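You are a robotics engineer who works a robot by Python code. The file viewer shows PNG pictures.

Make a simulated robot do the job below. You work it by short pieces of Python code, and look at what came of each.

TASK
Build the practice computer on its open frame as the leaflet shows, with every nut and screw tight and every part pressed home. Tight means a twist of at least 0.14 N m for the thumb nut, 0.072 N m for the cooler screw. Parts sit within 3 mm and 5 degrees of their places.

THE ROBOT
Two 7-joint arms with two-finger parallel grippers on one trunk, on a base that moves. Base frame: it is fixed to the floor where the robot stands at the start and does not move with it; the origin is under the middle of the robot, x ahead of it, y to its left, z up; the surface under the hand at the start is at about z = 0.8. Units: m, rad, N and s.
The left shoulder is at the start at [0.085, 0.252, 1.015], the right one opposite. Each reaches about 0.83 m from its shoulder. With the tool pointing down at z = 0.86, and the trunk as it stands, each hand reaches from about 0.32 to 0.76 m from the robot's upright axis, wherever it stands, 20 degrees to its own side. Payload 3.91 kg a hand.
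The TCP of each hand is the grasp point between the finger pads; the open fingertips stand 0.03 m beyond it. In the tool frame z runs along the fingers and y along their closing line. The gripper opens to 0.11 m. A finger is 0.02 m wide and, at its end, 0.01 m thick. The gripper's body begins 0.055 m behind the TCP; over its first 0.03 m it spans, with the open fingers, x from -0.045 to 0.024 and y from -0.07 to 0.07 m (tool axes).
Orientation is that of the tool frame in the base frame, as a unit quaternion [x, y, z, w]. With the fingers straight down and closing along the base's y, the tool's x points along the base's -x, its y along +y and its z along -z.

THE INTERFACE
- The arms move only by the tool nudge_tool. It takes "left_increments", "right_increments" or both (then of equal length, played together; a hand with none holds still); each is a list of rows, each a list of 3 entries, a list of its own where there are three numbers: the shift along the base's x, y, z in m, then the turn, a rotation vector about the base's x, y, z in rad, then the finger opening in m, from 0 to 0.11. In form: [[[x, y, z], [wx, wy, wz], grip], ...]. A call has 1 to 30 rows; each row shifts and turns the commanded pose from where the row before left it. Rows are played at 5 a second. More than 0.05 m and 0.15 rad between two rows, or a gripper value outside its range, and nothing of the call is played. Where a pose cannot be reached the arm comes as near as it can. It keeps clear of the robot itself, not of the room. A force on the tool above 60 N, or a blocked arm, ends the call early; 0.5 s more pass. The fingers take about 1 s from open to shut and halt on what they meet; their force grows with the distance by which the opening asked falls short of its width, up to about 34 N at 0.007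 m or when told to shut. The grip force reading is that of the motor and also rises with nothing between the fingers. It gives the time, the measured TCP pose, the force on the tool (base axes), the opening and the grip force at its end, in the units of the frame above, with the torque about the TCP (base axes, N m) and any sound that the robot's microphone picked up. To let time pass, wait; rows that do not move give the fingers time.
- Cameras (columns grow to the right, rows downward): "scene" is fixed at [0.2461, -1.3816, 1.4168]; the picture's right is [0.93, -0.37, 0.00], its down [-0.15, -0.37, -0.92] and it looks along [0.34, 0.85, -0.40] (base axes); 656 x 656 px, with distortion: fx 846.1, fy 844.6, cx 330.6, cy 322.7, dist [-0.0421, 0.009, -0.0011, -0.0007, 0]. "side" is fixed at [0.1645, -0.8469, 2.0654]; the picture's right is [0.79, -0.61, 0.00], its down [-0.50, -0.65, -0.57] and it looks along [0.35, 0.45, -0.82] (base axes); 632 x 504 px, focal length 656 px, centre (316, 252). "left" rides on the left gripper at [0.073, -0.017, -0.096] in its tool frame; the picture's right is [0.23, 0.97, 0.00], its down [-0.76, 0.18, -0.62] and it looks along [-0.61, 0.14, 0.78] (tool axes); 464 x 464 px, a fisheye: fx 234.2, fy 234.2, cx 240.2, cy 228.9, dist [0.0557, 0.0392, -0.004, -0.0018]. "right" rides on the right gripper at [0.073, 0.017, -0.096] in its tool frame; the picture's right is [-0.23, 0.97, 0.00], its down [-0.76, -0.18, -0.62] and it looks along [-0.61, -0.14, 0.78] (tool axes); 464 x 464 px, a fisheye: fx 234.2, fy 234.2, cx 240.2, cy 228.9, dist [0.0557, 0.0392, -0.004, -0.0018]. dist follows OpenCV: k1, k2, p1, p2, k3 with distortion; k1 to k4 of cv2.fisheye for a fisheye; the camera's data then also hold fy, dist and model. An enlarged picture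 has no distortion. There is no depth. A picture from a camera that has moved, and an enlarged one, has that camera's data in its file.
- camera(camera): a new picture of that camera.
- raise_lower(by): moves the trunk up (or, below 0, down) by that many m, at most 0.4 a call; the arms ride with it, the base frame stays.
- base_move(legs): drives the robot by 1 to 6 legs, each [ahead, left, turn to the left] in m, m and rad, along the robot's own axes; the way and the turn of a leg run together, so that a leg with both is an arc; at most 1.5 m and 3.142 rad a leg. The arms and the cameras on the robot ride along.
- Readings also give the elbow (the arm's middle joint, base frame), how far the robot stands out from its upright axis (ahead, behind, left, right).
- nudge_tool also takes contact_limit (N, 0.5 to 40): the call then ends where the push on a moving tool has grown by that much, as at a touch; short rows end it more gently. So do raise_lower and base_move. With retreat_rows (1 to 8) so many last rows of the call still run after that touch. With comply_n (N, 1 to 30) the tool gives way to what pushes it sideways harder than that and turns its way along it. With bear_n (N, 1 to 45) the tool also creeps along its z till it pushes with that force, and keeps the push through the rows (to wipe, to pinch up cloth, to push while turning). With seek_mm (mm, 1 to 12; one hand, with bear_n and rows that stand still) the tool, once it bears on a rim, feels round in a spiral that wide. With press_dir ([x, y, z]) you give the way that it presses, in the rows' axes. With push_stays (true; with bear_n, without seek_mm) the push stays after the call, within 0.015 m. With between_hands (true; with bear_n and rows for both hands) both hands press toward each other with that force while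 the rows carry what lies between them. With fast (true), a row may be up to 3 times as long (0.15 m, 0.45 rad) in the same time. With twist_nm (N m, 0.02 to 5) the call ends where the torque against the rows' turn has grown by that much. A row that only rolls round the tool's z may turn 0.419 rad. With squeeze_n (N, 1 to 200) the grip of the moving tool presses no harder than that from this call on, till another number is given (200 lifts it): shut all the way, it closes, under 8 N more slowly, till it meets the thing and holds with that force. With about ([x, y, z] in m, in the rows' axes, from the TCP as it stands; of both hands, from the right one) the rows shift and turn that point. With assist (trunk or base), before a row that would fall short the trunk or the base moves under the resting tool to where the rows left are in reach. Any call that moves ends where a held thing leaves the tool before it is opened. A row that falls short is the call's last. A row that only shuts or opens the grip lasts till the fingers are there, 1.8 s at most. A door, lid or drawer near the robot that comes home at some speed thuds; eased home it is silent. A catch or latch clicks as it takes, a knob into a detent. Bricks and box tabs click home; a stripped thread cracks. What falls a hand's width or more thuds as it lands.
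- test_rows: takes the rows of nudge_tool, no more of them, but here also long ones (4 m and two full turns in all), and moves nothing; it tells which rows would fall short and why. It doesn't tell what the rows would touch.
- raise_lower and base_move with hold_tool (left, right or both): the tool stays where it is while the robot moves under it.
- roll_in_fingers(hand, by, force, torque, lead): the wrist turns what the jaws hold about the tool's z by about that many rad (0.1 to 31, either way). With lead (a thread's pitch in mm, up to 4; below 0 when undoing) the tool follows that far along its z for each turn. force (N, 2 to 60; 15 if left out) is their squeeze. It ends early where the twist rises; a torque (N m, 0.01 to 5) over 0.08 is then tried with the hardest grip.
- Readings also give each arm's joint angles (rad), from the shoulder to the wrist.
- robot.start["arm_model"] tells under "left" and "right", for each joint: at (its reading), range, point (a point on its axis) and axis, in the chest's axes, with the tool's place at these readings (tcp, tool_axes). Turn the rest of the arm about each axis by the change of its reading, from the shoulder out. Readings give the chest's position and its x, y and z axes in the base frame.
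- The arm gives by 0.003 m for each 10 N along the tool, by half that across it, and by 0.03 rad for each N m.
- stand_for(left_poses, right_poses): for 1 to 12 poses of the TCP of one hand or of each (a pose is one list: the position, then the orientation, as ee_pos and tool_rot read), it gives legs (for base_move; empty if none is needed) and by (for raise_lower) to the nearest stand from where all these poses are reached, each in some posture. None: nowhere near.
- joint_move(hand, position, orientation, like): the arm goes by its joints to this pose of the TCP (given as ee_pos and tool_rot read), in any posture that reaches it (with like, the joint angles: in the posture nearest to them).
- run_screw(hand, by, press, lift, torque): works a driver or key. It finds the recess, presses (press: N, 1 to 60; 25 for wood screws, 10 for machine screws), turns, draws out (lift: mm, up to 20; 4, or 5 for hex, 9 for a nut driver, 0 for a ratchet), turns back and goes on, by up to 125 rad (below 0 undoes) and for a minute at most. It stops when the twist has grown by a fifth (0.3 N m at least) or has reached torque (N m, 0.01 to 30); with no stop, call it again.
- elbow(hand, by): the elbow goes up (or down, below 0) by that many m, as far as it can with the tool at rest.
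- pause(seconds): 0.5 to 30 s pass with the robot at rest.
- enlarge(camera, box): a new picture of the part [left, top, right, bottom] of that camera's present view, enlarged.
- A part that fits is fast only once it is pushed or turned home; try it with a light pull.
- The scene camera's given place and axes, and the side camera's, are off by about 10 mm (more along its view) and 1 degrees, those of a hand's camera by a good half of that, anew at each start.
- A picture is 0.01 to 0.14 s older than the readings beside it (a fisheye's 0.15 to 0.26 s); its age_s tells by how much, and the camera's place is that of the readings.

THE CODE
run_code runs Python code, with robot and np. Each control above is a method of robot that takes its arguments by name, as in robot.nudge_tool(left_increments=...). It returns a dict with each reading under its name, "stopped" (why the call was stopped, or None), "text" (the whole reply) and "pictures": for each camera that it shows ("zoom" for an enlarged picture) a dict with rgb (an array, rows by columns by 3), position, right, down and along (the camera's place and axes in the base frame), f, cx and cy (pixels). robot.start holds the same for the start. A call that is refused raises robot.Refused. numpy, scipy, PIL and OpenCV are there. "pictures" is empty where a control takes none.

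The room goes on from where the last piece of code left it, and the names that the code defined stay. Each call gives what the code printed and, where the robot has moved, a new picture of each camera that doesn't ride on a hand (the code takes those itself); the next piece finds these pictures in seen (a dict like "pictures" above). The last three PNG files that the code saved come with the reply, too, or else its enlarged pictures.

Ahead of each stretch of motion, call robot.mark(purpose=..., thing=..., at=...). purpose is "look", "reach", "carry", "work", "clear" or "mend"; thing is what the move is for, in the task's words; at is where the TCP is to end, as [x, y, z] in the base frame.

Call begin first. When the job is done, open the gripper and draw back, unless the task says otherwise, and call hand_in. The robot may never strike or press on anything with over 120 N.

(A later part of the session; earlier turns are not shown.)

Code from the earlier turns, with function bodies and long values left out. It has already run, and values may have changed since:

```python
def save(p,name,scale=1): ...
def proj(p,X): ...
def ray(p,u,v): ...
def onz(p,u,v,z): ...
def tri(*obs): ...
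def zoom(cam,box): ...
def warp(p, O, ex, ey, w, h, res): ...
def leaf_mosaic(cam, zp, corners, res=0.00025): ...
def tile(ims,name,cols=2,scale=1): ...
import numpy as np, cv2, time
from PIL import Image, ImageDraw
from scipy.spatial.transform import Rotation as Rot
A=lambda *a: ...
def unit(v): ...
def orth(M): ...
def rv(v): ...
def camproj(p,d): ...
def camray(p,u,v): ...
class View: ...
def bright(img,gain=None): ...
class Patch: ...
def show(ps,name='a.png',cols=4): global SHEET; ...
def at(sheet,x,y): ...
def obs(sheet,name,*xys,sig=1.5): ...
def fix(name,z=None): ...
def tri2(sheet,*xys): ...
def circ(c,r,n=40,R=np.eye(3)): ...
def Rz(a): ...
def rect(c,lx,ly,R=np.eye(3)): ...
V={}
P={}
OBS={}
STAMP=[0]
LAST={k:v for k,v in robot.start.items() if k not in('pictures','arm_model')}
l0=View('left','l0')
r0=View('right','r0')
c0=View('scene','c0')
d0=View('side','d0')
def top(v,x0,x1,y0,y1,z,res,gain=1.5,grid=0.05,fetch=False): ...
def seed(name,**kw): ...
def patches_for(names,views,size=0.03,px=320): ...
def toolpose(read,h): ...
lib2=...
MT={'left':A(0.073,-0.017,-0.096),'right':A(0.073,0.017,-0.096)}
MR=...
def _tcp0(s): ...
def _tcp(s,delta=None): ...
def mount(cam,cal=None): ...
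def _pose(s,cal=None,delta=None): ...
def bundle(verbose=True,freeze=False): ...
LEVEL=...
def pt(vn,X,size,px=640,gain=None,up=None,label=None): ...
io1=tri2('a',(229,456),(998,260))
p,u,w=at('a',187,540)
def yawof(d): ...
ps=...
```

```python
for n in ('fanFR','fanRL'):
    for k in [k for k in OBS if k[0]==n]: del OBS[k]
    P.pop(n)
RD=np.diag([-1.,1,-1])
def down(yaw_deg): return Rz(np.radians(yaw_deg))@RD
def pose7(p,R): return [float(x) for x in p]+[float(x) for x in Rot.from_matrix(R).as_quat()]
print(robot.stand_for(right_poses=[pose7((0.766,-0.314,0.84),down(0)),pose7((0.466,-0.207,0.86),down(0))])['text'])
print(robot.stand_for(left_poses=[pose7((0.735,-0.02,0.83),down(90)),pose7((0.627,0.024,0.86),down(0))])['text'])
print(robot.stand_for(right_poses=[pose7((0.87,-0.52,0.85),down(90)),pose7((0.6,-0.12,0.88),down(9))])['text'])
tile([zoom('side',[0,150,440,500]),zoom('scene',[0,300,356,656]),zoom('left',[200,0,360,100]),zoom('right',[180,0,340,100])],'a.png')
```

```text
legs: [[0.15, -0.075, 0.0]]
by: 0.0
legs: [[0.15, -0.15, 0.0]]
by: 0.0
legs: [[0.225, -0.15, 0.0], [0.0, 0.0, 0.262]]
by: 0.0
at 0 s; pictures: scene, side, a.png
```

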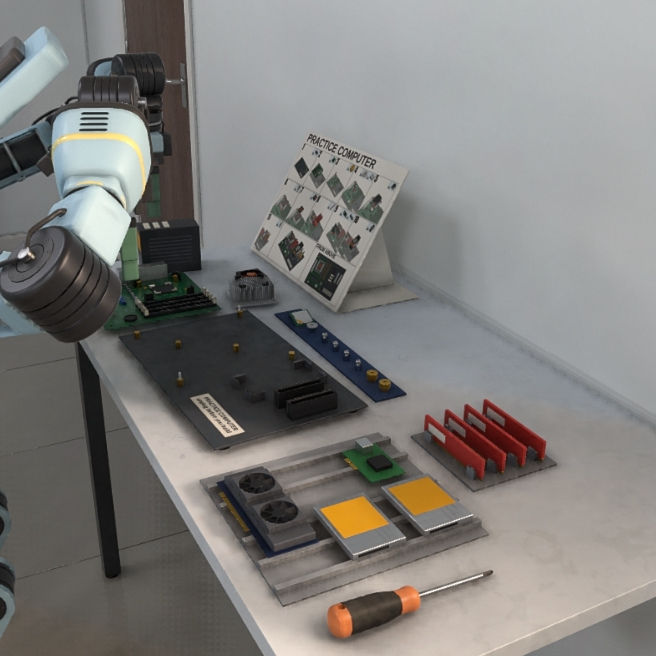

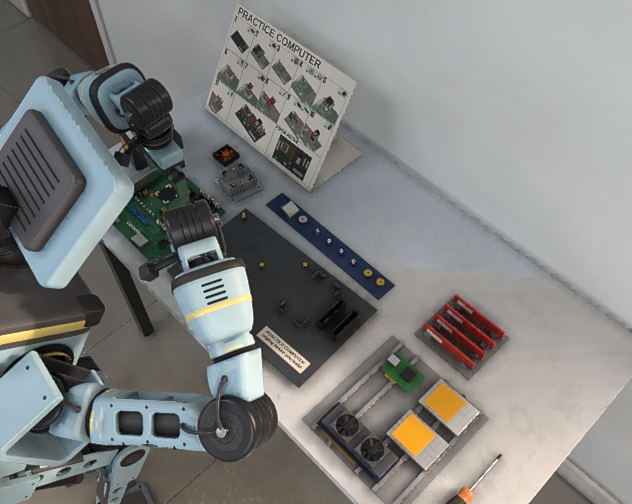

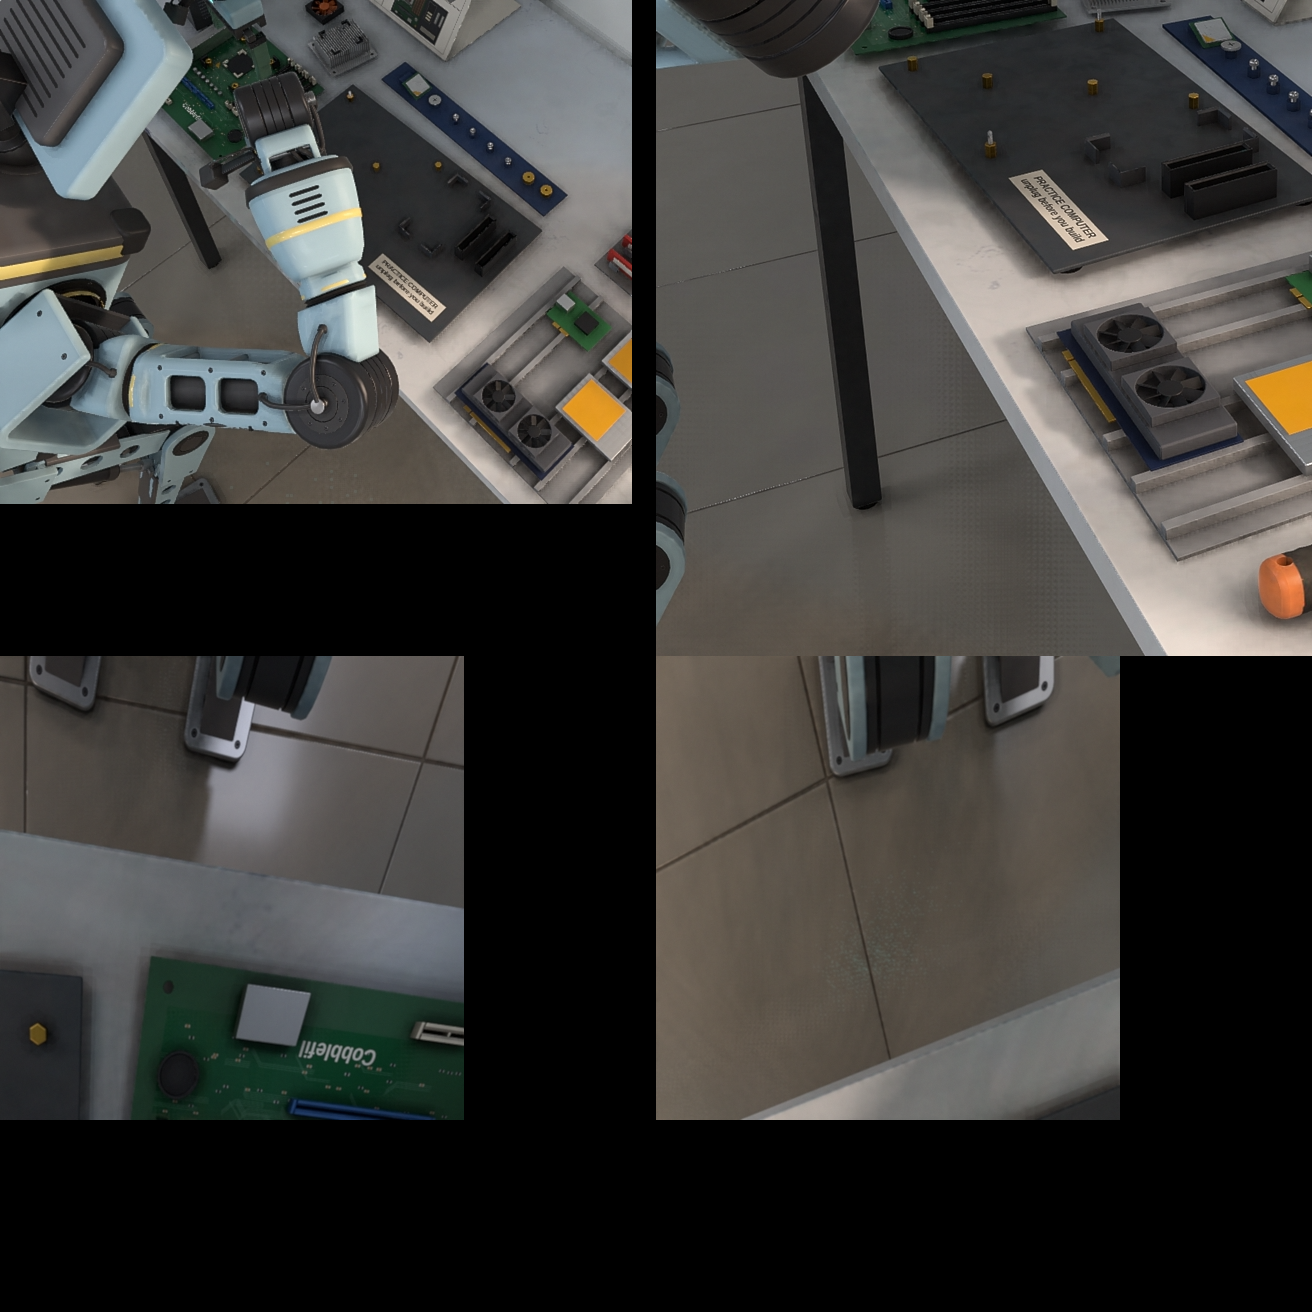

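```python
lib3=r'''
from scipy.spatial.transform import Slerp
def rvec(R): return Rot.from_matrix(R).as_rotvec()
def dense(start,wps,blend=0.04):
    K=[start]
    for w in wps:
        p=A(w[0]) if w[0] is not None else K[-1][0]; R=w[1] if len(w)>1 and w[1] is not None else K[-1][1]; g=w[2] if len(w)>2 and w[2] is not None else K[-1][2]
        K.append((p,R,g))
    def lerp(a,b,t): return (a[0]+(b[0]-a[0])*t, rv(rvec(b[1]@a[1].T)*t)@a[1], a[2]+(b[2]-a[2])*t)
    L=[max(np.linalg.norm(b[0]-a[0]),np.linalg.norm(rvec(b[1]@a[1].T))*0.2,1e-6) for a,b in zip(K,K[1:])]
    out=[]; t0=0
    for i in range(len(L)):
        bl=blend[i] if hasattr(blend,'__len__') and i<len(blend) else (blend if not hasattr(blend,'__len__') else 0)
        last=i==len(L)-1
        t1=1 if last else 1-min(0.5,bl/L[i])
        out+=[lerp(K[i],K[i+1],t) for t in np.linspace(t0,t1,40)]
        if not last:
            t0=min(0.5,bl/L[i+1]); a=lerp(K[i],K[i+1],t1); c=lerp(K[i+1],K[i+2],t0)
            out+=[lerp(lerp(a,K[i+1],t),lerp(K[i+1],c,t),t) for t in np.linspace(0,1,20)]
    return out
def plen(D,v,w):
    ds=[max(np.linalg.norm(b[0]-a[0])/v,np.linalg.norm(rvec(b[1]@a[1].T))/w,abs(b[2]-a[2])/0.03,1e-9) for a,b in zip(D,D[1:])]
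    return np.concatenate([[0],np.cumsum(ds)])
def resample(D,s,n,ease=True):
    vel=np.ones(n)
    if ease and n>=4: vel[0]=vel[-1]=0.4; 
    if ease and n>=7: vel[1]=vel[-2]=0.8
    u=np.cumsum(vel)/vel.sum()*s[-1]; out=[]
    for x in u:
        i=min(max(np.searchsorted(s,x)-1,0),len(D)-2); t=np.clip((x-s[i])/(s[i+1]-s[i]),0,1); a,b=D[i],D[i+1]
        out.append((a[0]+(b[0]-a[0])*t, rv(rvec(b[1]@a[1].T)*t)@a[1], a[2]+(b[2]-a[2])*t))
    return out
def torows(start,Q):
    rows=[]; a=start
    for b in Q:
        rows.append([[float(x) for x in b[0]-a[0]],[float(x) for x in rvec(b[1]@a[1].T)],float(np.clip(b[2],0,0.11))]); a=b
    return rows
def plan(left=None,right=None,v=0.04,w=0.14,blend=0.04,ease=True):
    Ds={h:dense(CMD[h],wp,blend) for h,wp in(('left',left),('right',right)) if wp}
    ss={h:plen(D,v,w) for h,D in Ds.items()}; m=max(s[-1] for s in ss.values())
    n=int(np.ceil(m-1e-6)); n=max(n,1)
    if ease and m>2.3: n=int(np.ceil(m+1.2)); n=int(np.ceil(m+1.6)) if n>=7 else n
    Q={h:resample(Ds[h],ss[h],n,ease) for h in Ds}
    return Q
def brief(r,hs):
    s='t=%.1f stopped=%s'%(r.get('t',0),r.get('stopped'))
    for h in hs:
        R,p=toolpose(r,h); s+='\n %s p=%s dcmd(mm)=%s drot(mrad)=%s F=%s M=%s w=%.4f gf=%s q=%s'%(h,p,np.round((p-CMD[h][0])*1000,1),np.round(rvec(R@CMD[h][1].T)*1000),r[h+'_wrist_force'],r[h+'_moment'],r[h+'_width'],r[h+'_finger_force'],np.round(r[h+'_joint angles'],2))
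    skip=('t:','left_','right_','trunk travel','robot x','stands out','chest ')
    ex=[l for l in r['text'].split('\n') if not l.startswith(skip) or 'mean' in l]
    if ex: s+='\n | '+' | '.join(ex)
    print(s)
def took(r):
    global LAST
    LAST={k:v for k,v in r.items() if k!='pictures'}; STAMP[0]+=1; HIST.append(LAST)
def resync(h,g=None):
    R,p=toolpose(LAST,h); CMD[h]=(p,R,CMD[h][2] if g is None else g)
def test(Q):
    n=len(next(iter(Q.values()))); k=int(np.ceil(n/30))
    kw={h+'_increments':torows(CMD[h],Q[h][::-1][::k][::-1]) for h in Q}
    r=robot.test_rows(**kw); print('test',n,'rows:',r['text']); return r
def play(Q,quiet=False,**kw):
    n=len(next(iter(Q.values()))); k=int(np.ceil(n/30)); per=int(np.ceil(n/k))
    for i in range(0,n,per):
        args={h+'_increments':torows(CMD[h],Q[h][i:i+per]) for h in Q}
        r=robot.nudge_tool(**args,**kw); took(r)
        for h in Q: CMD[h]=Q[h][i:i+per][-1]
        if not quiet or r['stopped']: brief(r,list(Q))
        if r['stopped']:
            for h in Q: resync(h)
            break
    return r
def go(left=None,right=None,v=0.04,w=0.14,blend=0.04,ease=True,hold=0,quiet=False,**kw):
    Q=plan(left,right,v,w,blend,ease)
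    for h in Q: Q[h]=Q[h]+[Q[h][-1]]*hold
    return play(Q,quiet,**kw)
def grip(h,g,n=1,**kw):
    p,R,_=CMD[h]; return play({h:[(p,R,g)]*n},**kw)
def mark(purpose,thing,at): robot.mark(purpose=purpose,thing=thing,at=[round(float(x),4) for x in at])
AM=robot.start['arm_model']
def fk(h,q,chest=None):
    m=AM[h]; R=np.eye(3); t=np.zeros(3); pts=[]; axs=[]
    for i in range(7):
        a=unit(m['axis'][i]); c=A(m['point'][i]); pts.append(R@c+t); axs.append(R@a)
        Ri=rv(a*(q[i]-m['at'][i])); t=t+R@(c-Ri@c); R=R@Ri
    p=R@A(m['tcp'])+t; Rt=R@orth(A(m['tool_axes']).T)
    C,c0=chest if chest is not None else (orth(A(LAST['chest axes']).T),A(LAST['chest position']))
    return C@p+c0,C@Rt,np.array(pts)@C.T+c0,np.array(axs)@C.T
def ik(h,p,R,q0,chest=None,its=60,center=0.0):
    lo,hi=A(AM[h]['range']).T; q=np.clip(A(q0),lo,hi)
    for it in range(its):
        pp,RR,pts,axs=fk(h,q,chest); e=np.concatenate([A(p)-pp,0.3*rvec(R@RR.T)])
        if np.linalg.norm(e)<2e-4 and (center==0 or it>25): break
        J=np.concatenate([np.cross(axs,pp-pts).T,0.3*axs.T]); free=np.ones(7)
        for _ in range(3):
            Jf=J*free; Ji=Jf.T@np.linalg.inv(Jf@Jf.T+1e-4*np.eye(6)); dq=Ji@e
            if center: u=(q-(lo+hi)/2)/((hi-lo)/2); dq+=(np.eye(7)-Ji@Jf)@(-center*u**5*free)
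            bad=((q+dq>hi)&(q>hi-1e-6))|((q+dq<lo)&(q<lo+1e-6))
            if not bad.any(): break
            free[bad]=0
        dq*=min(1,0.4/max(np.abs(dq).max(),1e-9)); q=np.clip(q+dq,lo,hi)
    pp,RR,pts,axs=fk(h,q,chest); err=np.linalg.norm(np.concatenate([A(p)-pp,0.3*rvec(R@RR.T)]))
    return q,err,float(np.minimum(q-lo,hi-q).min()),pts[3]
def chest_at(x,y,th,dz=0):
    C=orth(A(LAST['chest axes']).T); c=A(LAST['chest position']); bx,by,bt=LAST['robot x, y, heading']
    Rr=Rz(th-bt); return Rr@C, Rr@(c-A(bx,by,0))+A(x,y,dz)
'''
exec(lib3); HIST=[]
CMD={h:(V[h[0]+'0'].tcp()[1],RD.copy(),0.11) for h in('left','right')}
print(CMD['left'][0],CMD['right'][0])
FYAW=9.2; BYAW=FYAW-2.8
BC0=(P['bh1']+P['bh2'])/2
GB=BC0+Rz(np.radians(BYAW))@A(0.002,0.1032,0); GB[2]=0.847
print(GB)
Q=plan(left=[(GB+A(0,0,0.11),down(BYAW),0.05),(GB+A(0,0,0.05),None,None)]); test(Q)
print(fk('left',LAST['left_joint angles'])[:2])
```

```text
[0.476  0.0456 1.0588] [ 0.3914 -0.2419  1.0629]
[0.4739 0.2736 0.847 ]
test 10 rows: every row is in reach
(array([0.4761, 0.046 , 1.0589]), array([[-1.    ,  0.0003,  0.0003],
       [ 0.0003,  1.    ,  0.0002],
       [-0.0003,  0.0002, -1.    ]]))
at 0 s; pictures: scene, side
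```

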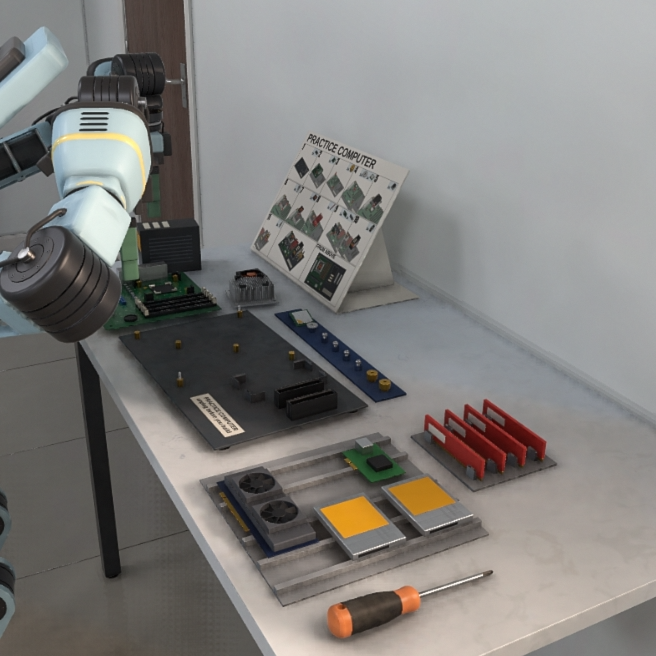

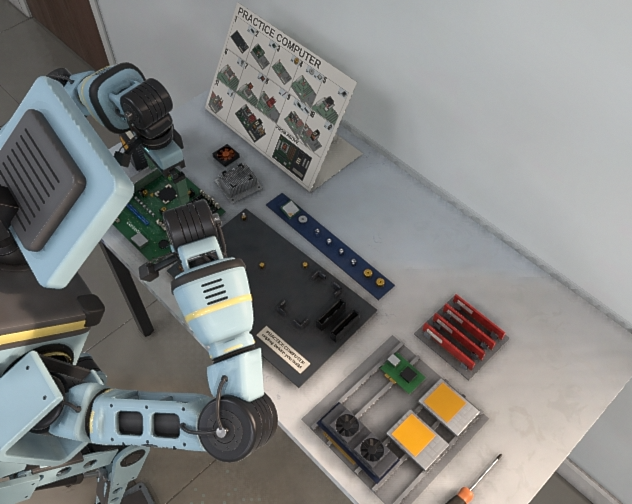

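```python
GB=BC0+Rz(np.radians(BYAW))@A(0.021,0.1032,0); GB[2]=0.849
mark('reach','motherboard',GB)
r=go(left=[(GB+A(0,0,0.11),down(BYAW),0.04),(GB+A(0,0,0.055),None,None)])
l1=View('left','l1'); l1.tcp(); print(l1.disc)
save(l1.base,'a.png',2)
names=['postFL','postFR','postRR','postRL','bh1','bh2','so1','so2','stA','sbA','psuL1','psuL2']
def auto_patches(vn,names,size=0.02,px=320):
    ps=[]
    for n in names:
        q=V[vn].patch(P[n],size,px); q.label=n+' '+vn; q.dots([P[n]],r=3); ps.append(q)
    return ps
show(auto_patches('l1',names),'b.png')
```

```text
t=2.5 stopped=None
 left p=[0.4907 0.2746 0.9044] dcmd(mm)=[-2.  -1.1  0.4] drot(mrad)=[4. 0. 2.] F=[-0.4, -0.8, -0.2] M=[-0.02, 0.01, -0.02] w=0.0410 gf=0.0 q=[ 2.36  0.97 -1.56  1.93 -1.42  1.69 -2.06]
 | left joints allow a turn about the tool's z of: [0.873, -5.061]
(array([-0.0009, -0.0011, -0.0015]), array([ 0.0001,  0.0007, -0.0032]))
at 2 s; pictures: scene, side, a.png, b.png
```

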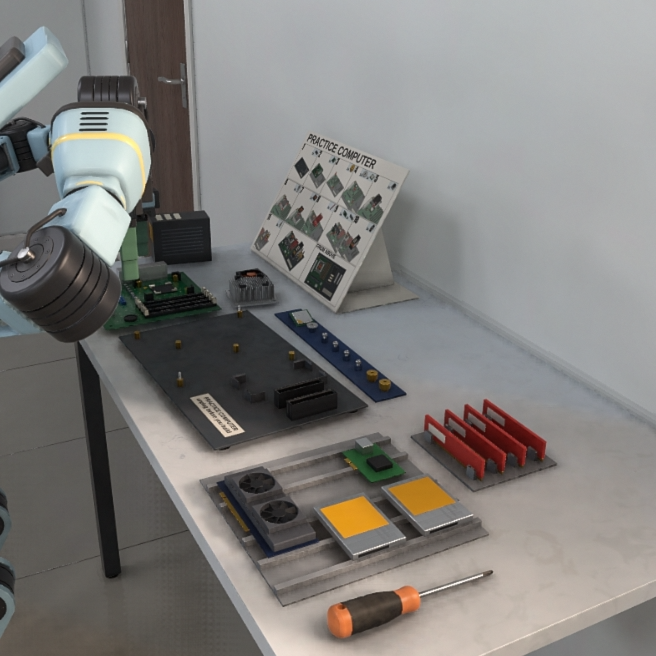

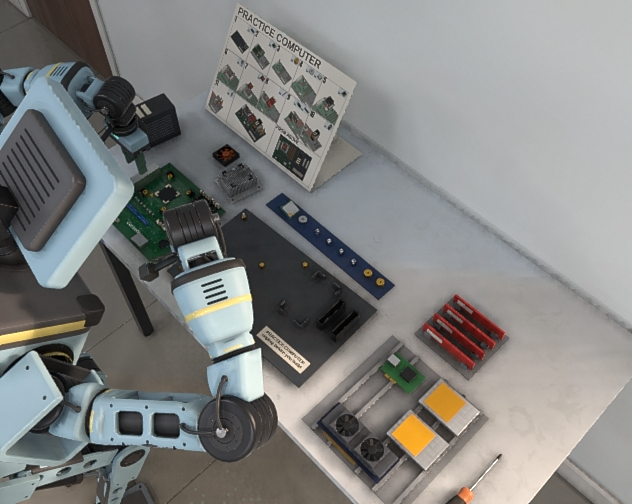

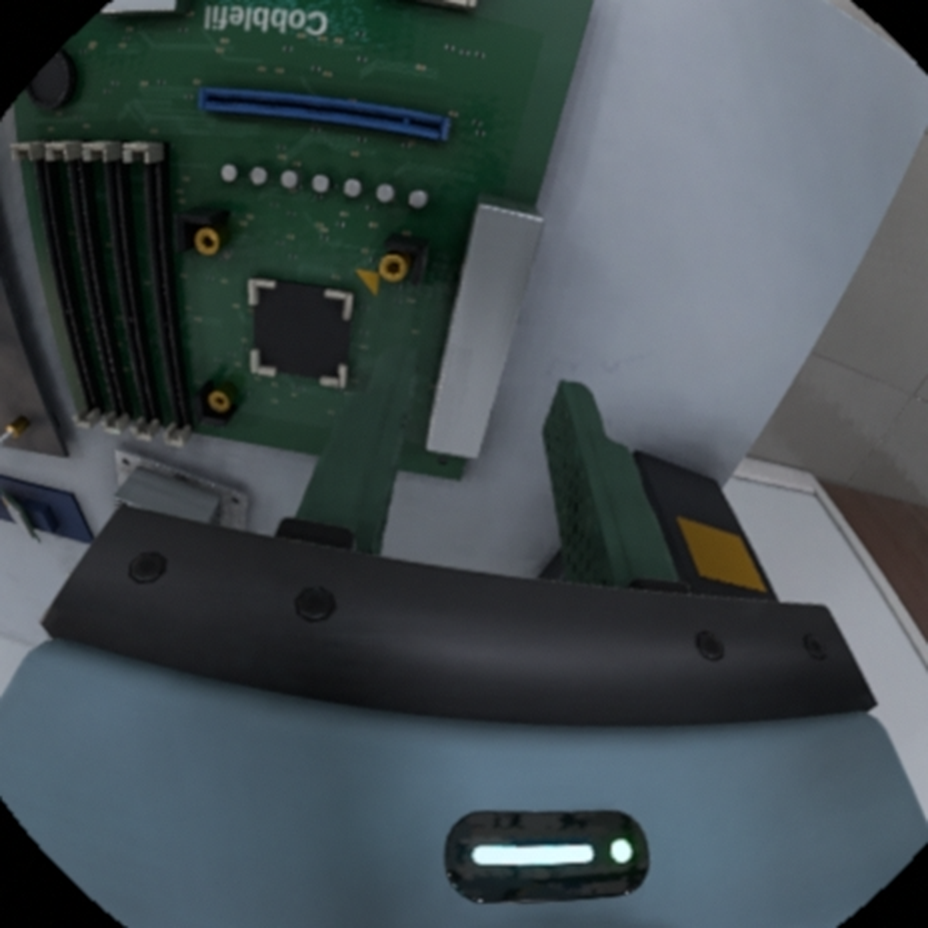

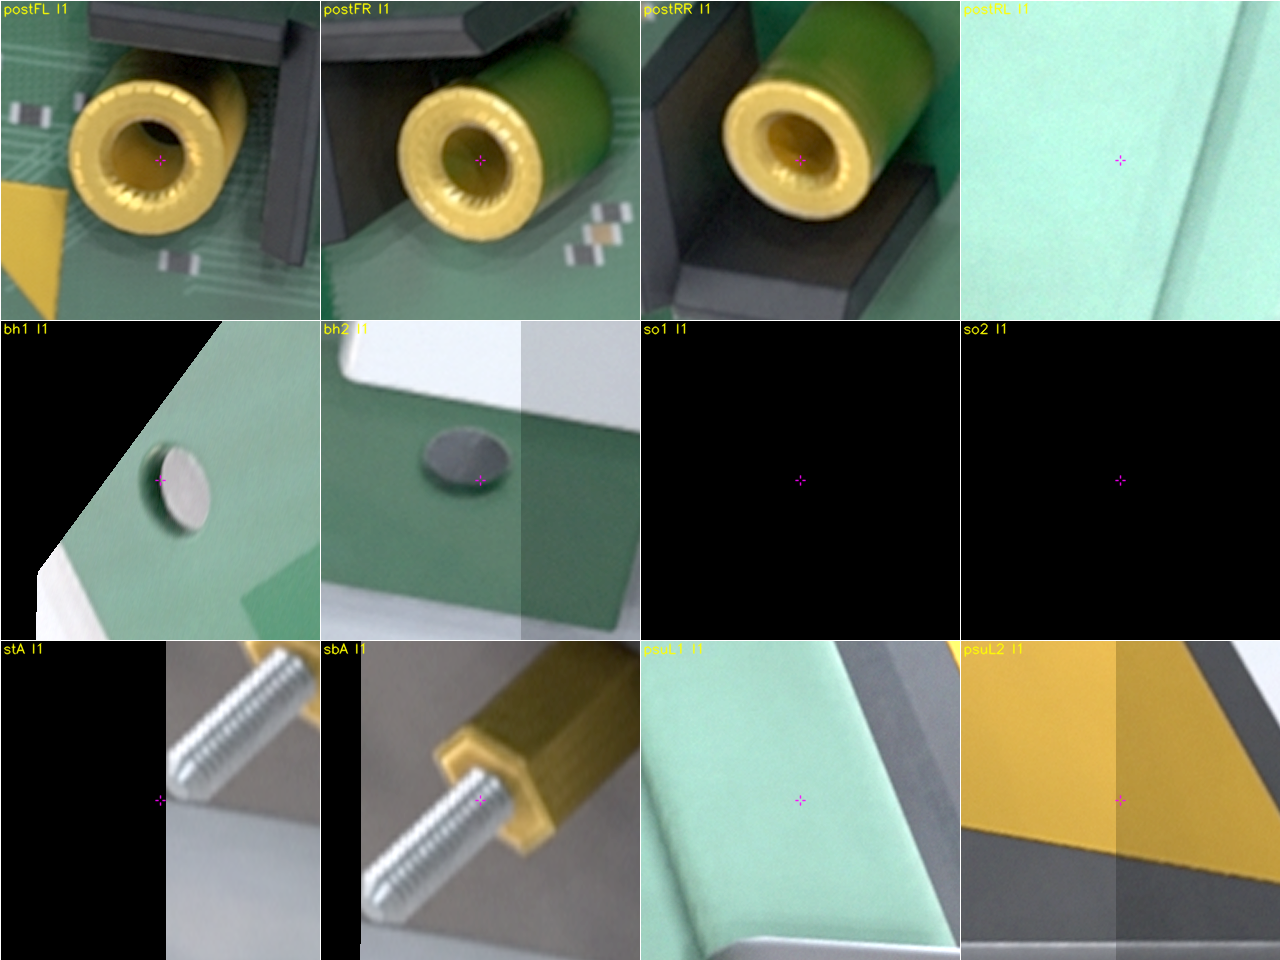

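```python
print(fk('left',LAST['left_joint angles'])[0], LAST['left_ee_pos'], l1.pn-l1.Rn@MR['left'].T@MT['left'], CMD['left'][0], LAST['chest position'],LAST['robot x, y, heading'])
obs('b','postFL',(147,157)); obs('b','postFR',(470,163)); obs('b','postRR',(796,150)); obs('b','bh1',(175,490),sig=3); obs('b','bh2',(466,462)); obs('b','sbA',(494,790),sig=3); obs('b','stA',(178,788),sig=4)
OBS[('bh2','l0')]=(unit(l0.tocam(P['bh2'])),0.0006)
def btop(v,Rb,cb,res=0.0002,z=0.0,half=(0.115,0.12),fetch=True):
    O=cb+Rb@A(half[0],half[1],z); return v.ortho(O,-Rb[:,1],-Rb[:,0],2*half[1],2*half[0],res,fetch)
Rb0=Rz(np.radians(BYAW))
l1.mosaic([0,0,300,245])
im=btop(l1,Rb0,BC0,fetch=False); Image.fromarray(bright(im)).save('a.png')
im=btop(l0,Rb0,BC0,fetch=False); Image.fromarray(bright(im)).save('b.png')
```

```text
[0.4901 0.2763 0.9027] [0.4907, 0.2746, 0.9044] [0.4908 0.2753 0.9012] [0.4927 0.2757 0.904 ] [0.068, 0.0002, 1.0265] [-0.0031, -0.0008, 0.001]
at 2 s; pictures: a.png, b.png
```

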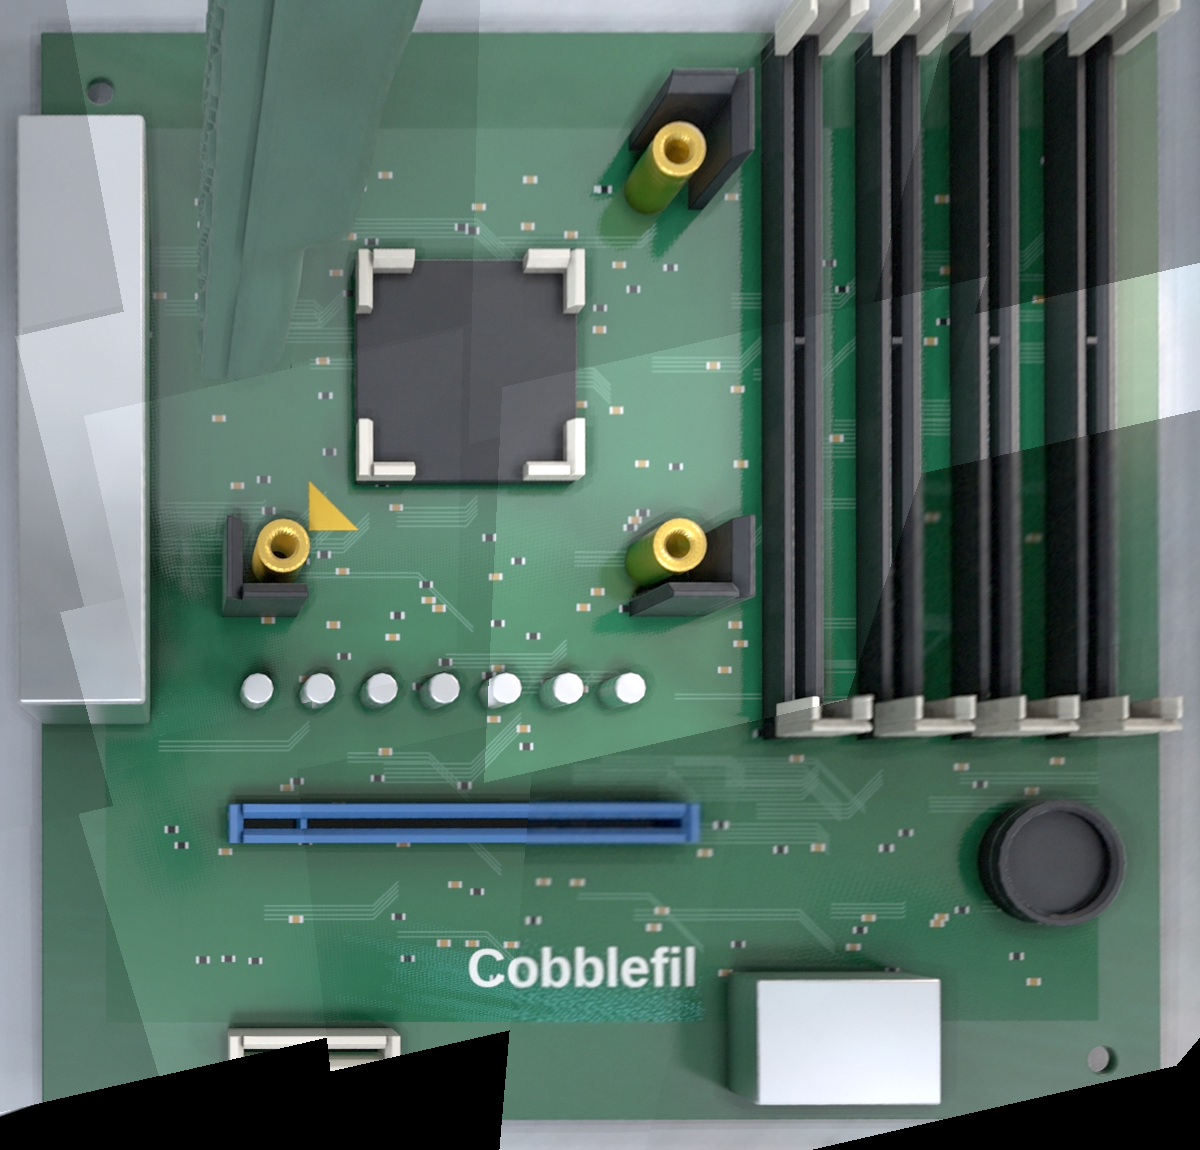

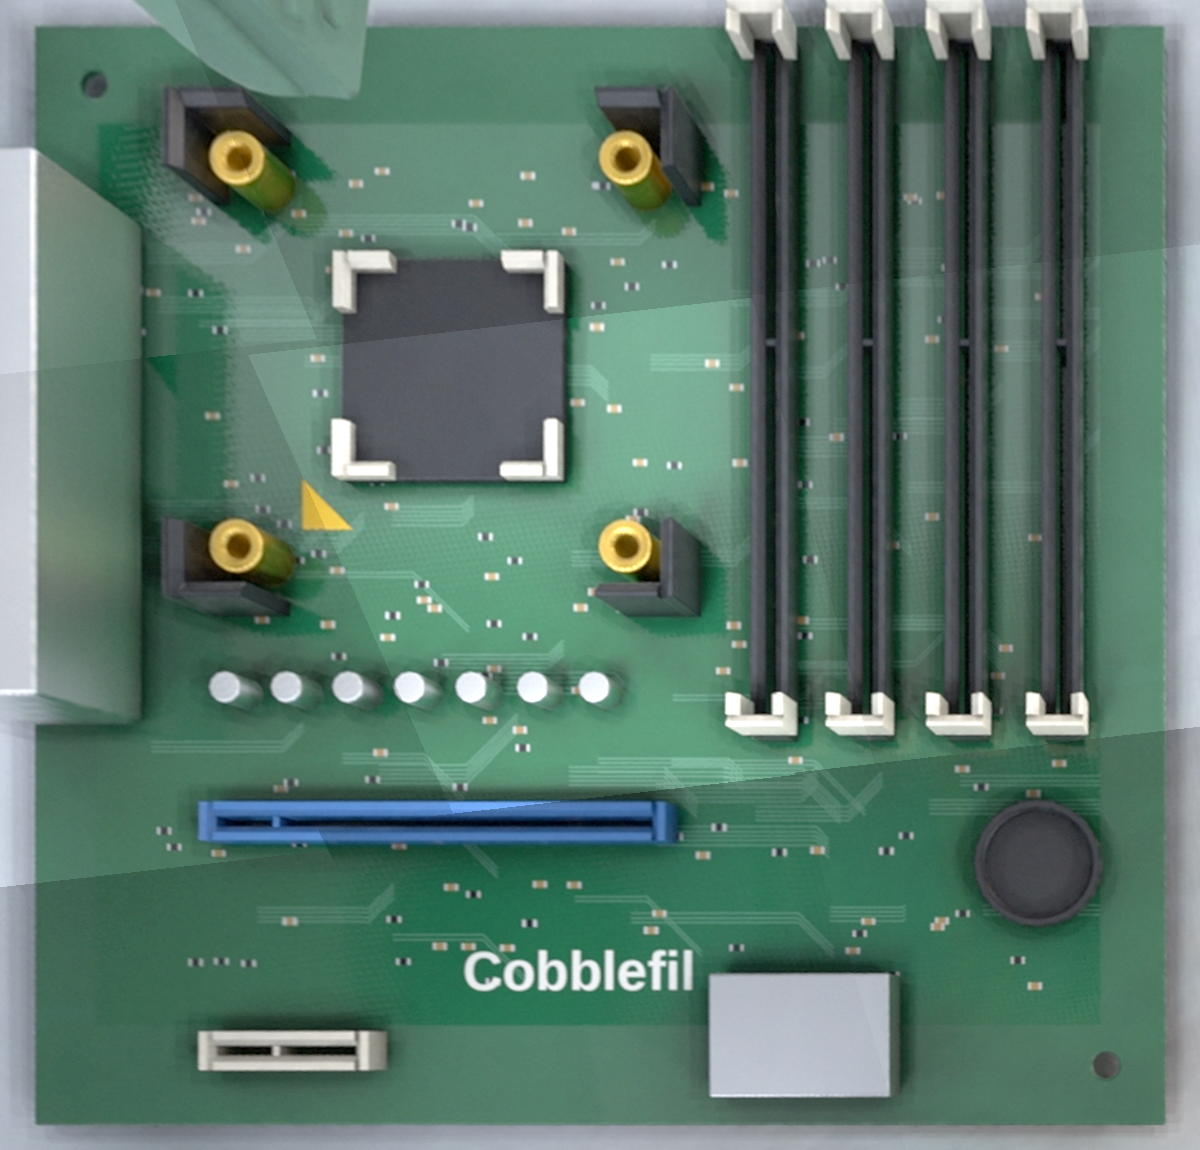

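```python
lib4=r'''
def winof(v,X,R,size,res,fetch=False):
    n=int(round(size/res))|1; h=(n-1)/2*res
    return v.ortho(X+R@A(h,h,0),-R[:,1],-R[:,0],n*res,n*res,res,fetch)
def match(v,X,R,T,res,search,fetch=False):
    n=T.shape[0]; W=winof(v,X,R,n*res+2*search,res,fetch)
    if (W.sum(-1)==0).mean()>0.3: return None,0
    f=lambda a: (lambda g: cv2.GaussianBlur(g,(0,0),1.2)-cv2.GaussianBlur(g,(0,0),10))(a.astype(np.float32))
    S=cv2.matchTemplate(f(W),f(T),cv2.TM_CCOEFF_NORMED); j,i=np.unravel_index(np.argmax(S),S.shape); sc=S[j,i]
    if not(0<i<S.shape[1]-1 and 0<j<S.shape[0]-1): return None,0
    di=0.5*(S[j,i-1]-S[j,i+1])/(S[j,i-1]-2*sc+S[j,i+1]); dj=0.5*(S[j-1,i]-S[j+1,i])/(S[j-1,i]-2*sc+S[j+1,i])
    c=(S.shape[0]-1)/2; return X-R[:,1]*(i+di-c)*res-R[:,0]*(j+dj-c)*res,float(sc)
def _tcp0(s):
    if not hasattr(s,'T0'):
        R1,p1=toolpose(s.read,s.cam); R2=s.Rn@MR[s.cam].T; p2=s.pn-R2@MT[s.cam]
        p3,R3=fk(s.cam,s.read[s.cam+'_joint angles'],(orth(A(s.read['chest axes']).T),A(s.read['chest position'])))[:2]
        s.T0=(orth(R1+R2+R3),(p1+p2+p3)/3); s.disc=np.round(1000*np.concatenate([p1-s.T0[1],p2-s.T0[1],p3-s.T0[1],rvec(R1@s.T0[0].T),rvec(R2@s.T0[0].T),rvec(R3@s.T0[0].T)]),1)
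    return s.T0
'''
exec(lib4)
for v in (l0,r0,l1): del v.T0; v.tcp(); print(v.name,v.disc)
exec(lib2[lib2.index('def bundle'):].replace("A([0.0012]*3+[0.0004]*3)","A([0.0012]*3+[0.0006]*3)"))
pts=[(381,171),(528,176),(476,203),(526,223),(569,231),(618,262),(669,265),(632,287),(597,327),(712,363),(614,408),(640,462),(674,465),(318,358),(320,393),(212,415),(232,483),(391,506),(485,537),(515,561),(491,577),(428,603),(393,615),(328,624),(494,624),(530,636),(580,607),(380,752),(521,738),(795,761),(962,769),(981,787),(1059,763),(719,827),(703,855),(779,852),(818,850),(886,851),(906,835),(451,887),(556,885),(655,922),(861,927),(940,923),(1018,960),(1035,986),(737,947),(290,921),(394,919),(221,962),(403,961),(168,838),(219,853),(318,512),(482,971),(560,974),(632,974),(243,248),(356,184),(730,665),(845,437),(932,517)]
BT={}
for k,(i,j) in enumerate(pts):
    n='b%d'%k; X=BC0+Rb0@A(0.115-j*0.0002,0.12-i*0.0002,0); P[n]=X; T=winof(l0,X,Rb0,0.008,0.0001); BT[n]=T
    OBS[(n,'l0')]=(unit(l0.tocam(X)),0.0003)
    for v in (l1,d0,r0,c0):
        Y,sc=match(v,X,Rb0,T,0.0001,0.003)
        if sc>(0.72 if v.cam in MT else 0.7): OBS[(n,v.name)]=(unit(v.tocam(Y)),0.0004 if v.cam in MT else 0.0001)
LEVEL[2]=(['bh1','bh2','bcRR']+list(BT),0.0001); LEVEL.append((['postFL','postFR','postRL','postRR'],0.0001))
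t=time.time(); bundle(); print(time.time()-t)
for n in P:
    if n not in BT: print(n,P[n])
```

```text
l0 [-0.1  0.5  0.5  0.  -0.8 -0.6  0.1  0.3  0.1 -0.3  0.3 -0.2  0.4 -0.2  0.6 -0.1 -0.1 -0.4]
r0 [ 0.1 -0.4  0.2 -0.1  0.2  0.6 -0.   0.2 -0.8 -0.9 -0.6 -0.7  1.5  0.1  0.1 -0.6  0.5  0.6]
l1 [ 0.2 -0.8  1.6  0.3 -0.1 -1.5 -0.4  0.9 -0.1  0.6  0.3  0.7 -0.3 -0.8 -0.8 -0.3  0.4  0.1]
c0 n 59 rms mm 0.10 [] 
l0 n 90 rms mm 0.12 [('lab1', np.float64(0.51)), ('fanFL', np.float64(0.51))] [ 0.1  0.1  0.9  0.  -0.2 -0.6]
r0 n 53 rms mm 0.16 [('postFR', np.float64(0.66))] [ 0.2 -0.3 -0.3 -0.  -0.2 -0.3]
d0 n 67 rms mm 0.14 [('postRR', np.float64(0.4)), ('fanRR', np.float64(0.43)), ('cpu1', np.float64(0.4))] 
l1 n 64 rms mm 0.05 [] [-0.3 -0.  -0.8 -0.   0.4  0.9]
scene [ -6.3  -1.1 -15.7   0.4 -15.7   4.8] +- [0.5 1.1 0.7 1.9 1.3 2.5]
side [2.  4.1 4.7 2.6 2.2 4.4] +- [0.7 1.  1.  1.6 1.2 2.4]
left [ 4.2 -5.1  2.7 -3.9  0.4  4.6] +- [1.  1.2 1.1 0.5 0.2 1. ]
right [-8.8  2.1  3.2 -2.   0.4 -0.1] +- [1.4 1.4 1.2 0.5 0.3 1. ]
fing [-0.2924  0.0683 -0.0295] cost 58.6510745152774 pt sd [0.71 0.53 1.3 ]
6.236285209655762
so1 [ 0.434  -0.0071  0.8212]
so2 [ 0.4927 -0.0696  0.8212]
so3 [ 0.5813 -0.1162  0.8213]
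so4 [ 0.6598 -0.1752  0.8213]
stA [0.6275 0.0243 0.8335]
stB [ 0.4662 -0.2069  0.8336]
lab1 [ 0.5011 -0.2454  0.8095]
lab3 [ 0.4919 -0.3792  0.8096]
bh1 [0.3976 0.059  0.8104]
bcRR [0.6054 0.0707 0.8103]
fanhub [0.7104 0.2304 0.8113]
cell [ 0.7371 -0.0647  0.8147]
nut2 [ 0.766  -0.3141  0.8164]
gf1 [ 0.493  -0.5277  0.8278]
ssdl [ 0.5589 -0.6522  0.8177]
postRR [0.562  0.1699 0.8216]
sbA [0.6274 0.0242 0.8212]
sbB [ 0.4661 -0.2068  0.8212]
postFL [0.4789 0.2362 0.8216]
postRL [0.5534 0.2441 0.8216]
postFR [0.4873 0.1616 0.8216]
bh2 [0.5695 0.282  0.8104]
psuL1 [0.515  0.3416 0.8971]
psuL2 [0.5168 0.3812 0.8974]
psuL3 [0.5672 0.3394 0.8971]
psuL4 [0.5694 0.3794 0.8972]
fanFL [0.6833 0.2528 0.8122]
fanRR [0.7375 0.2085 0.8127]
chFR [0.6411 0.0957 0.8046]
chFL [0.6471 0.1706 0.8049]
chRR [0.7157 0.0896 0.8047]
cpu1 [ 0.7173 -0.0385  0.803 ]
cpu2 [ 0.7138 -0.0034  0.8164]
cpu3 [0.751  0.0003 0.8163]
cpu4 [ 0.7544 -0.0345  0.8035]
at 2 s; pictures: none, as the robot has not moved
```

```python
HANG=np.arctan2(0.101,0.098)
d=P['bh2']-P['bh1']; Rb0=Rz(np.arctan2(d[1],d[0])-HANG); BC0=(P['bh1']+P['bh2'])/2; print(np.degrees(np.arctan2(d[1],d[0])-HANG),BC0,np.linalg.norm(d))
d=P['sbA']-P['sbB']; RF=Rz(np.arctan2(d[1],d[0])-HANG); FC=(P['sbA']+P['sbB'])/2; print(np.degrees(np.arctan2(d[1],d[0])-HANG),FC,np.linalg.norm(d))
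for n in('so1','so2','so3','so4','lab1','lab3'): print(n,(P[n]-FC)@RF)
BL={n:(P[n]-BC0)@Rb0 for n in list(BT)+['postFL','postFR','postRL','postRR','bh1','bh2','bcRR']}
for n in ['postFL','postFR','postRL','postRR','bh1','bh2','bcRR']: print(n,BL[n])
# best templates
for n in BT:
    BL[n][2]=0; BT[n]=winof(l1 if (n,'l1') in OBS else l0,BC0+Rb0@BL[n],Rb0,0.008,0.0001)
b0=lambda *a: BC0+Rb0@A(*a)
q=pt('l1',b0(0.02,0.103,0.03),0.12); q.line(rect(b0(0.0205,0.103,0.03),0.1,0.022,Rb0))
q2=pt('l0',b0(0.02,0.103,0.03),0.12); q2.line(rect(b0(0.0205,0.103,0.03),0.1,0.022,Rb0))
show([q,q2],'a.png'); print(l1.tcp())
```

```text
6.4941257387010864 [0.4835 0.1705 0.8104] 0.28157879724118684
9.20258242669952 [ 0.5468 -0.0913  0.8212] 0.2817390248245254
so1 [-0.0979  0.1012 -0.    ]
so2 [-0.0499  0.0301  0.    ]
so3 [ 0.0301 -0.03    0.0001]
so4 [ 0.0982 -0.1009  0.    ]
lab1 [-0.0697 -0.1448 -0.0117]
lab3 [-0.1002 -0.2754 -0.0117]
postFL [0.0028 0.0658 0.0112]
postFR [ 0.0027 -0.0093  0.0112]
postRL [0.0777 0.0653 0.0112]
postRR [ 0.0779 -0.0095  0.0112]
bh1 [-0.098 -0.101 -0.   ]
bh2 [0.098 0.101 0.   ]
bcRR [ 0.1098 -0.1129 -0.0001]
(array([[-0.9937, -0.1123,  0.0001],
       [-0.1123,  0.9937,  0.0031],
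       [-0.0005,  0.003 , -1.    ]]), array([0.4905, 0.2758, 0.9037]))
at 2 s; pictures: a.png
```

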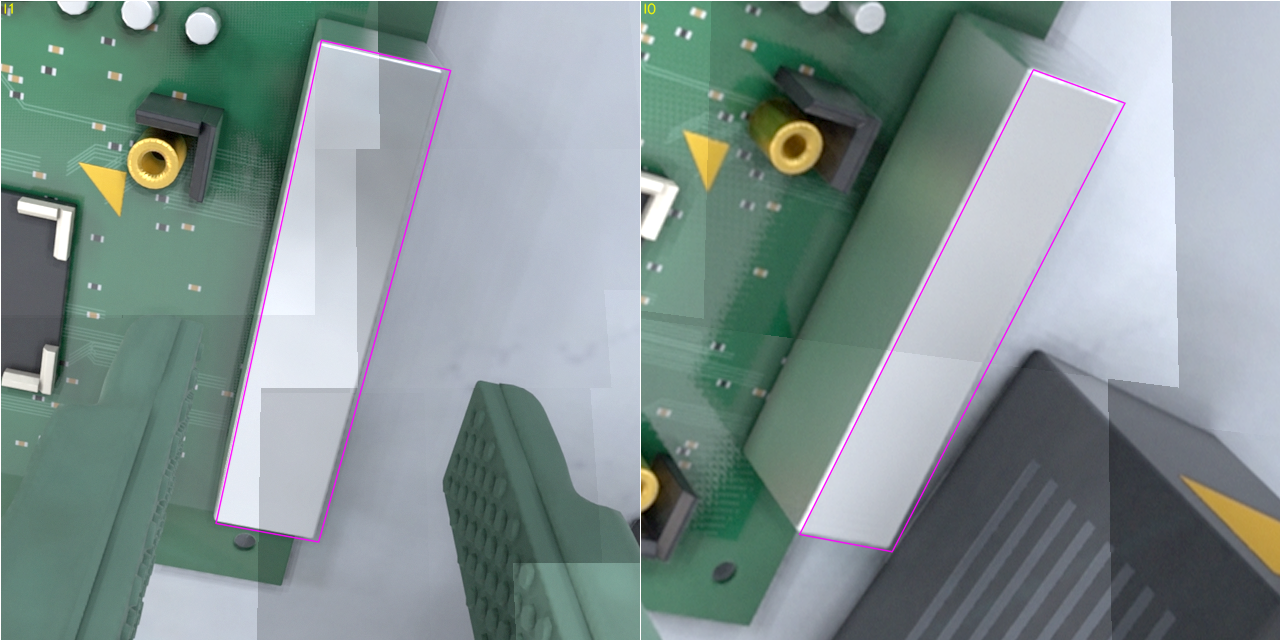

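```python
def sync(v):
    R,p=v.tcp(); CMD[v.cam]=(p,R,CMD[v.cam][2])
sync(l1)
GB=b0(0.021,0.1027,0.0375)
mark('reach','motherboard',GB)
go(left=[(GB,Rb0@RD,0.038)],v=0.02)
r=grip('left',0.0)
if 0.017<r['left_width']<0.024:
    mark('carry','motherboard',FC+RF@A(0.021,0.1027,0.039))
    go(left=[(GB+A(0,0,0.05),)],v=0.015)
    l2=View('left','l2'); save(l2.base,'a.png',2)
    tile([zoom('scene',[90,210,250,370]),zoom('side',[90,90,290,250])],'b.png')
```

```text
t=3.7 stopped=None
 left p=[0.4949 0.275  0.849 ] dcmd(mm)=[2.1 0.1 1.1] drot(mrad)=[-0.  4. -1.] F=[-0.2, 0.6, 0.1] M=[0.04, 0.01, 0.03] w=0.0379 gf=0.1 q=[ 2.25  0.98 -1.59  1.94 -1.51  1.59 -2.07]
 | left joints allow a turn about the tool's z of: [0.873, -5.061]
t=4.2 stopped=None
 left p=[0.4949 0.275  0.849 ] dcmd(mm)=[2.1 0.1 1.1] drot(mrad)=[-0.  4. -1.] F=[0.3, 0.0, -0.1] M=[0.01, 0.0, -0.01] w=0.0220 gf=33.9 q=[ 2.25  0.98 -1.59  1.94 -1.51  1.59 -2.07]
 | left_mean force: [-0.03, -0.14, 0.4] | right_mean force: [0.12, -0.25, 0.28] | left joints allow a turn about the tool's z of: [0.873, -5.061]
t=5.6 stopped=None
 left p=[0.4956 0.2762 0.8994] dcmd(mm)=[2.8 1.3 1.5] drot(mrad)=[-2. -2. -1.] F=[0.3, -0.5, -4.6] M=[0.38, -0.03, 0.0] w=0.0220 gf=34.4 q=[ 2.36  0.97 -1.56  1.92 -1.42  1.68 -2.07]
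 | left joints allow a turn about the tool's z of: [0.873, -5.061]
at 6 s; pictures: scene, side, a.png, b.png
```

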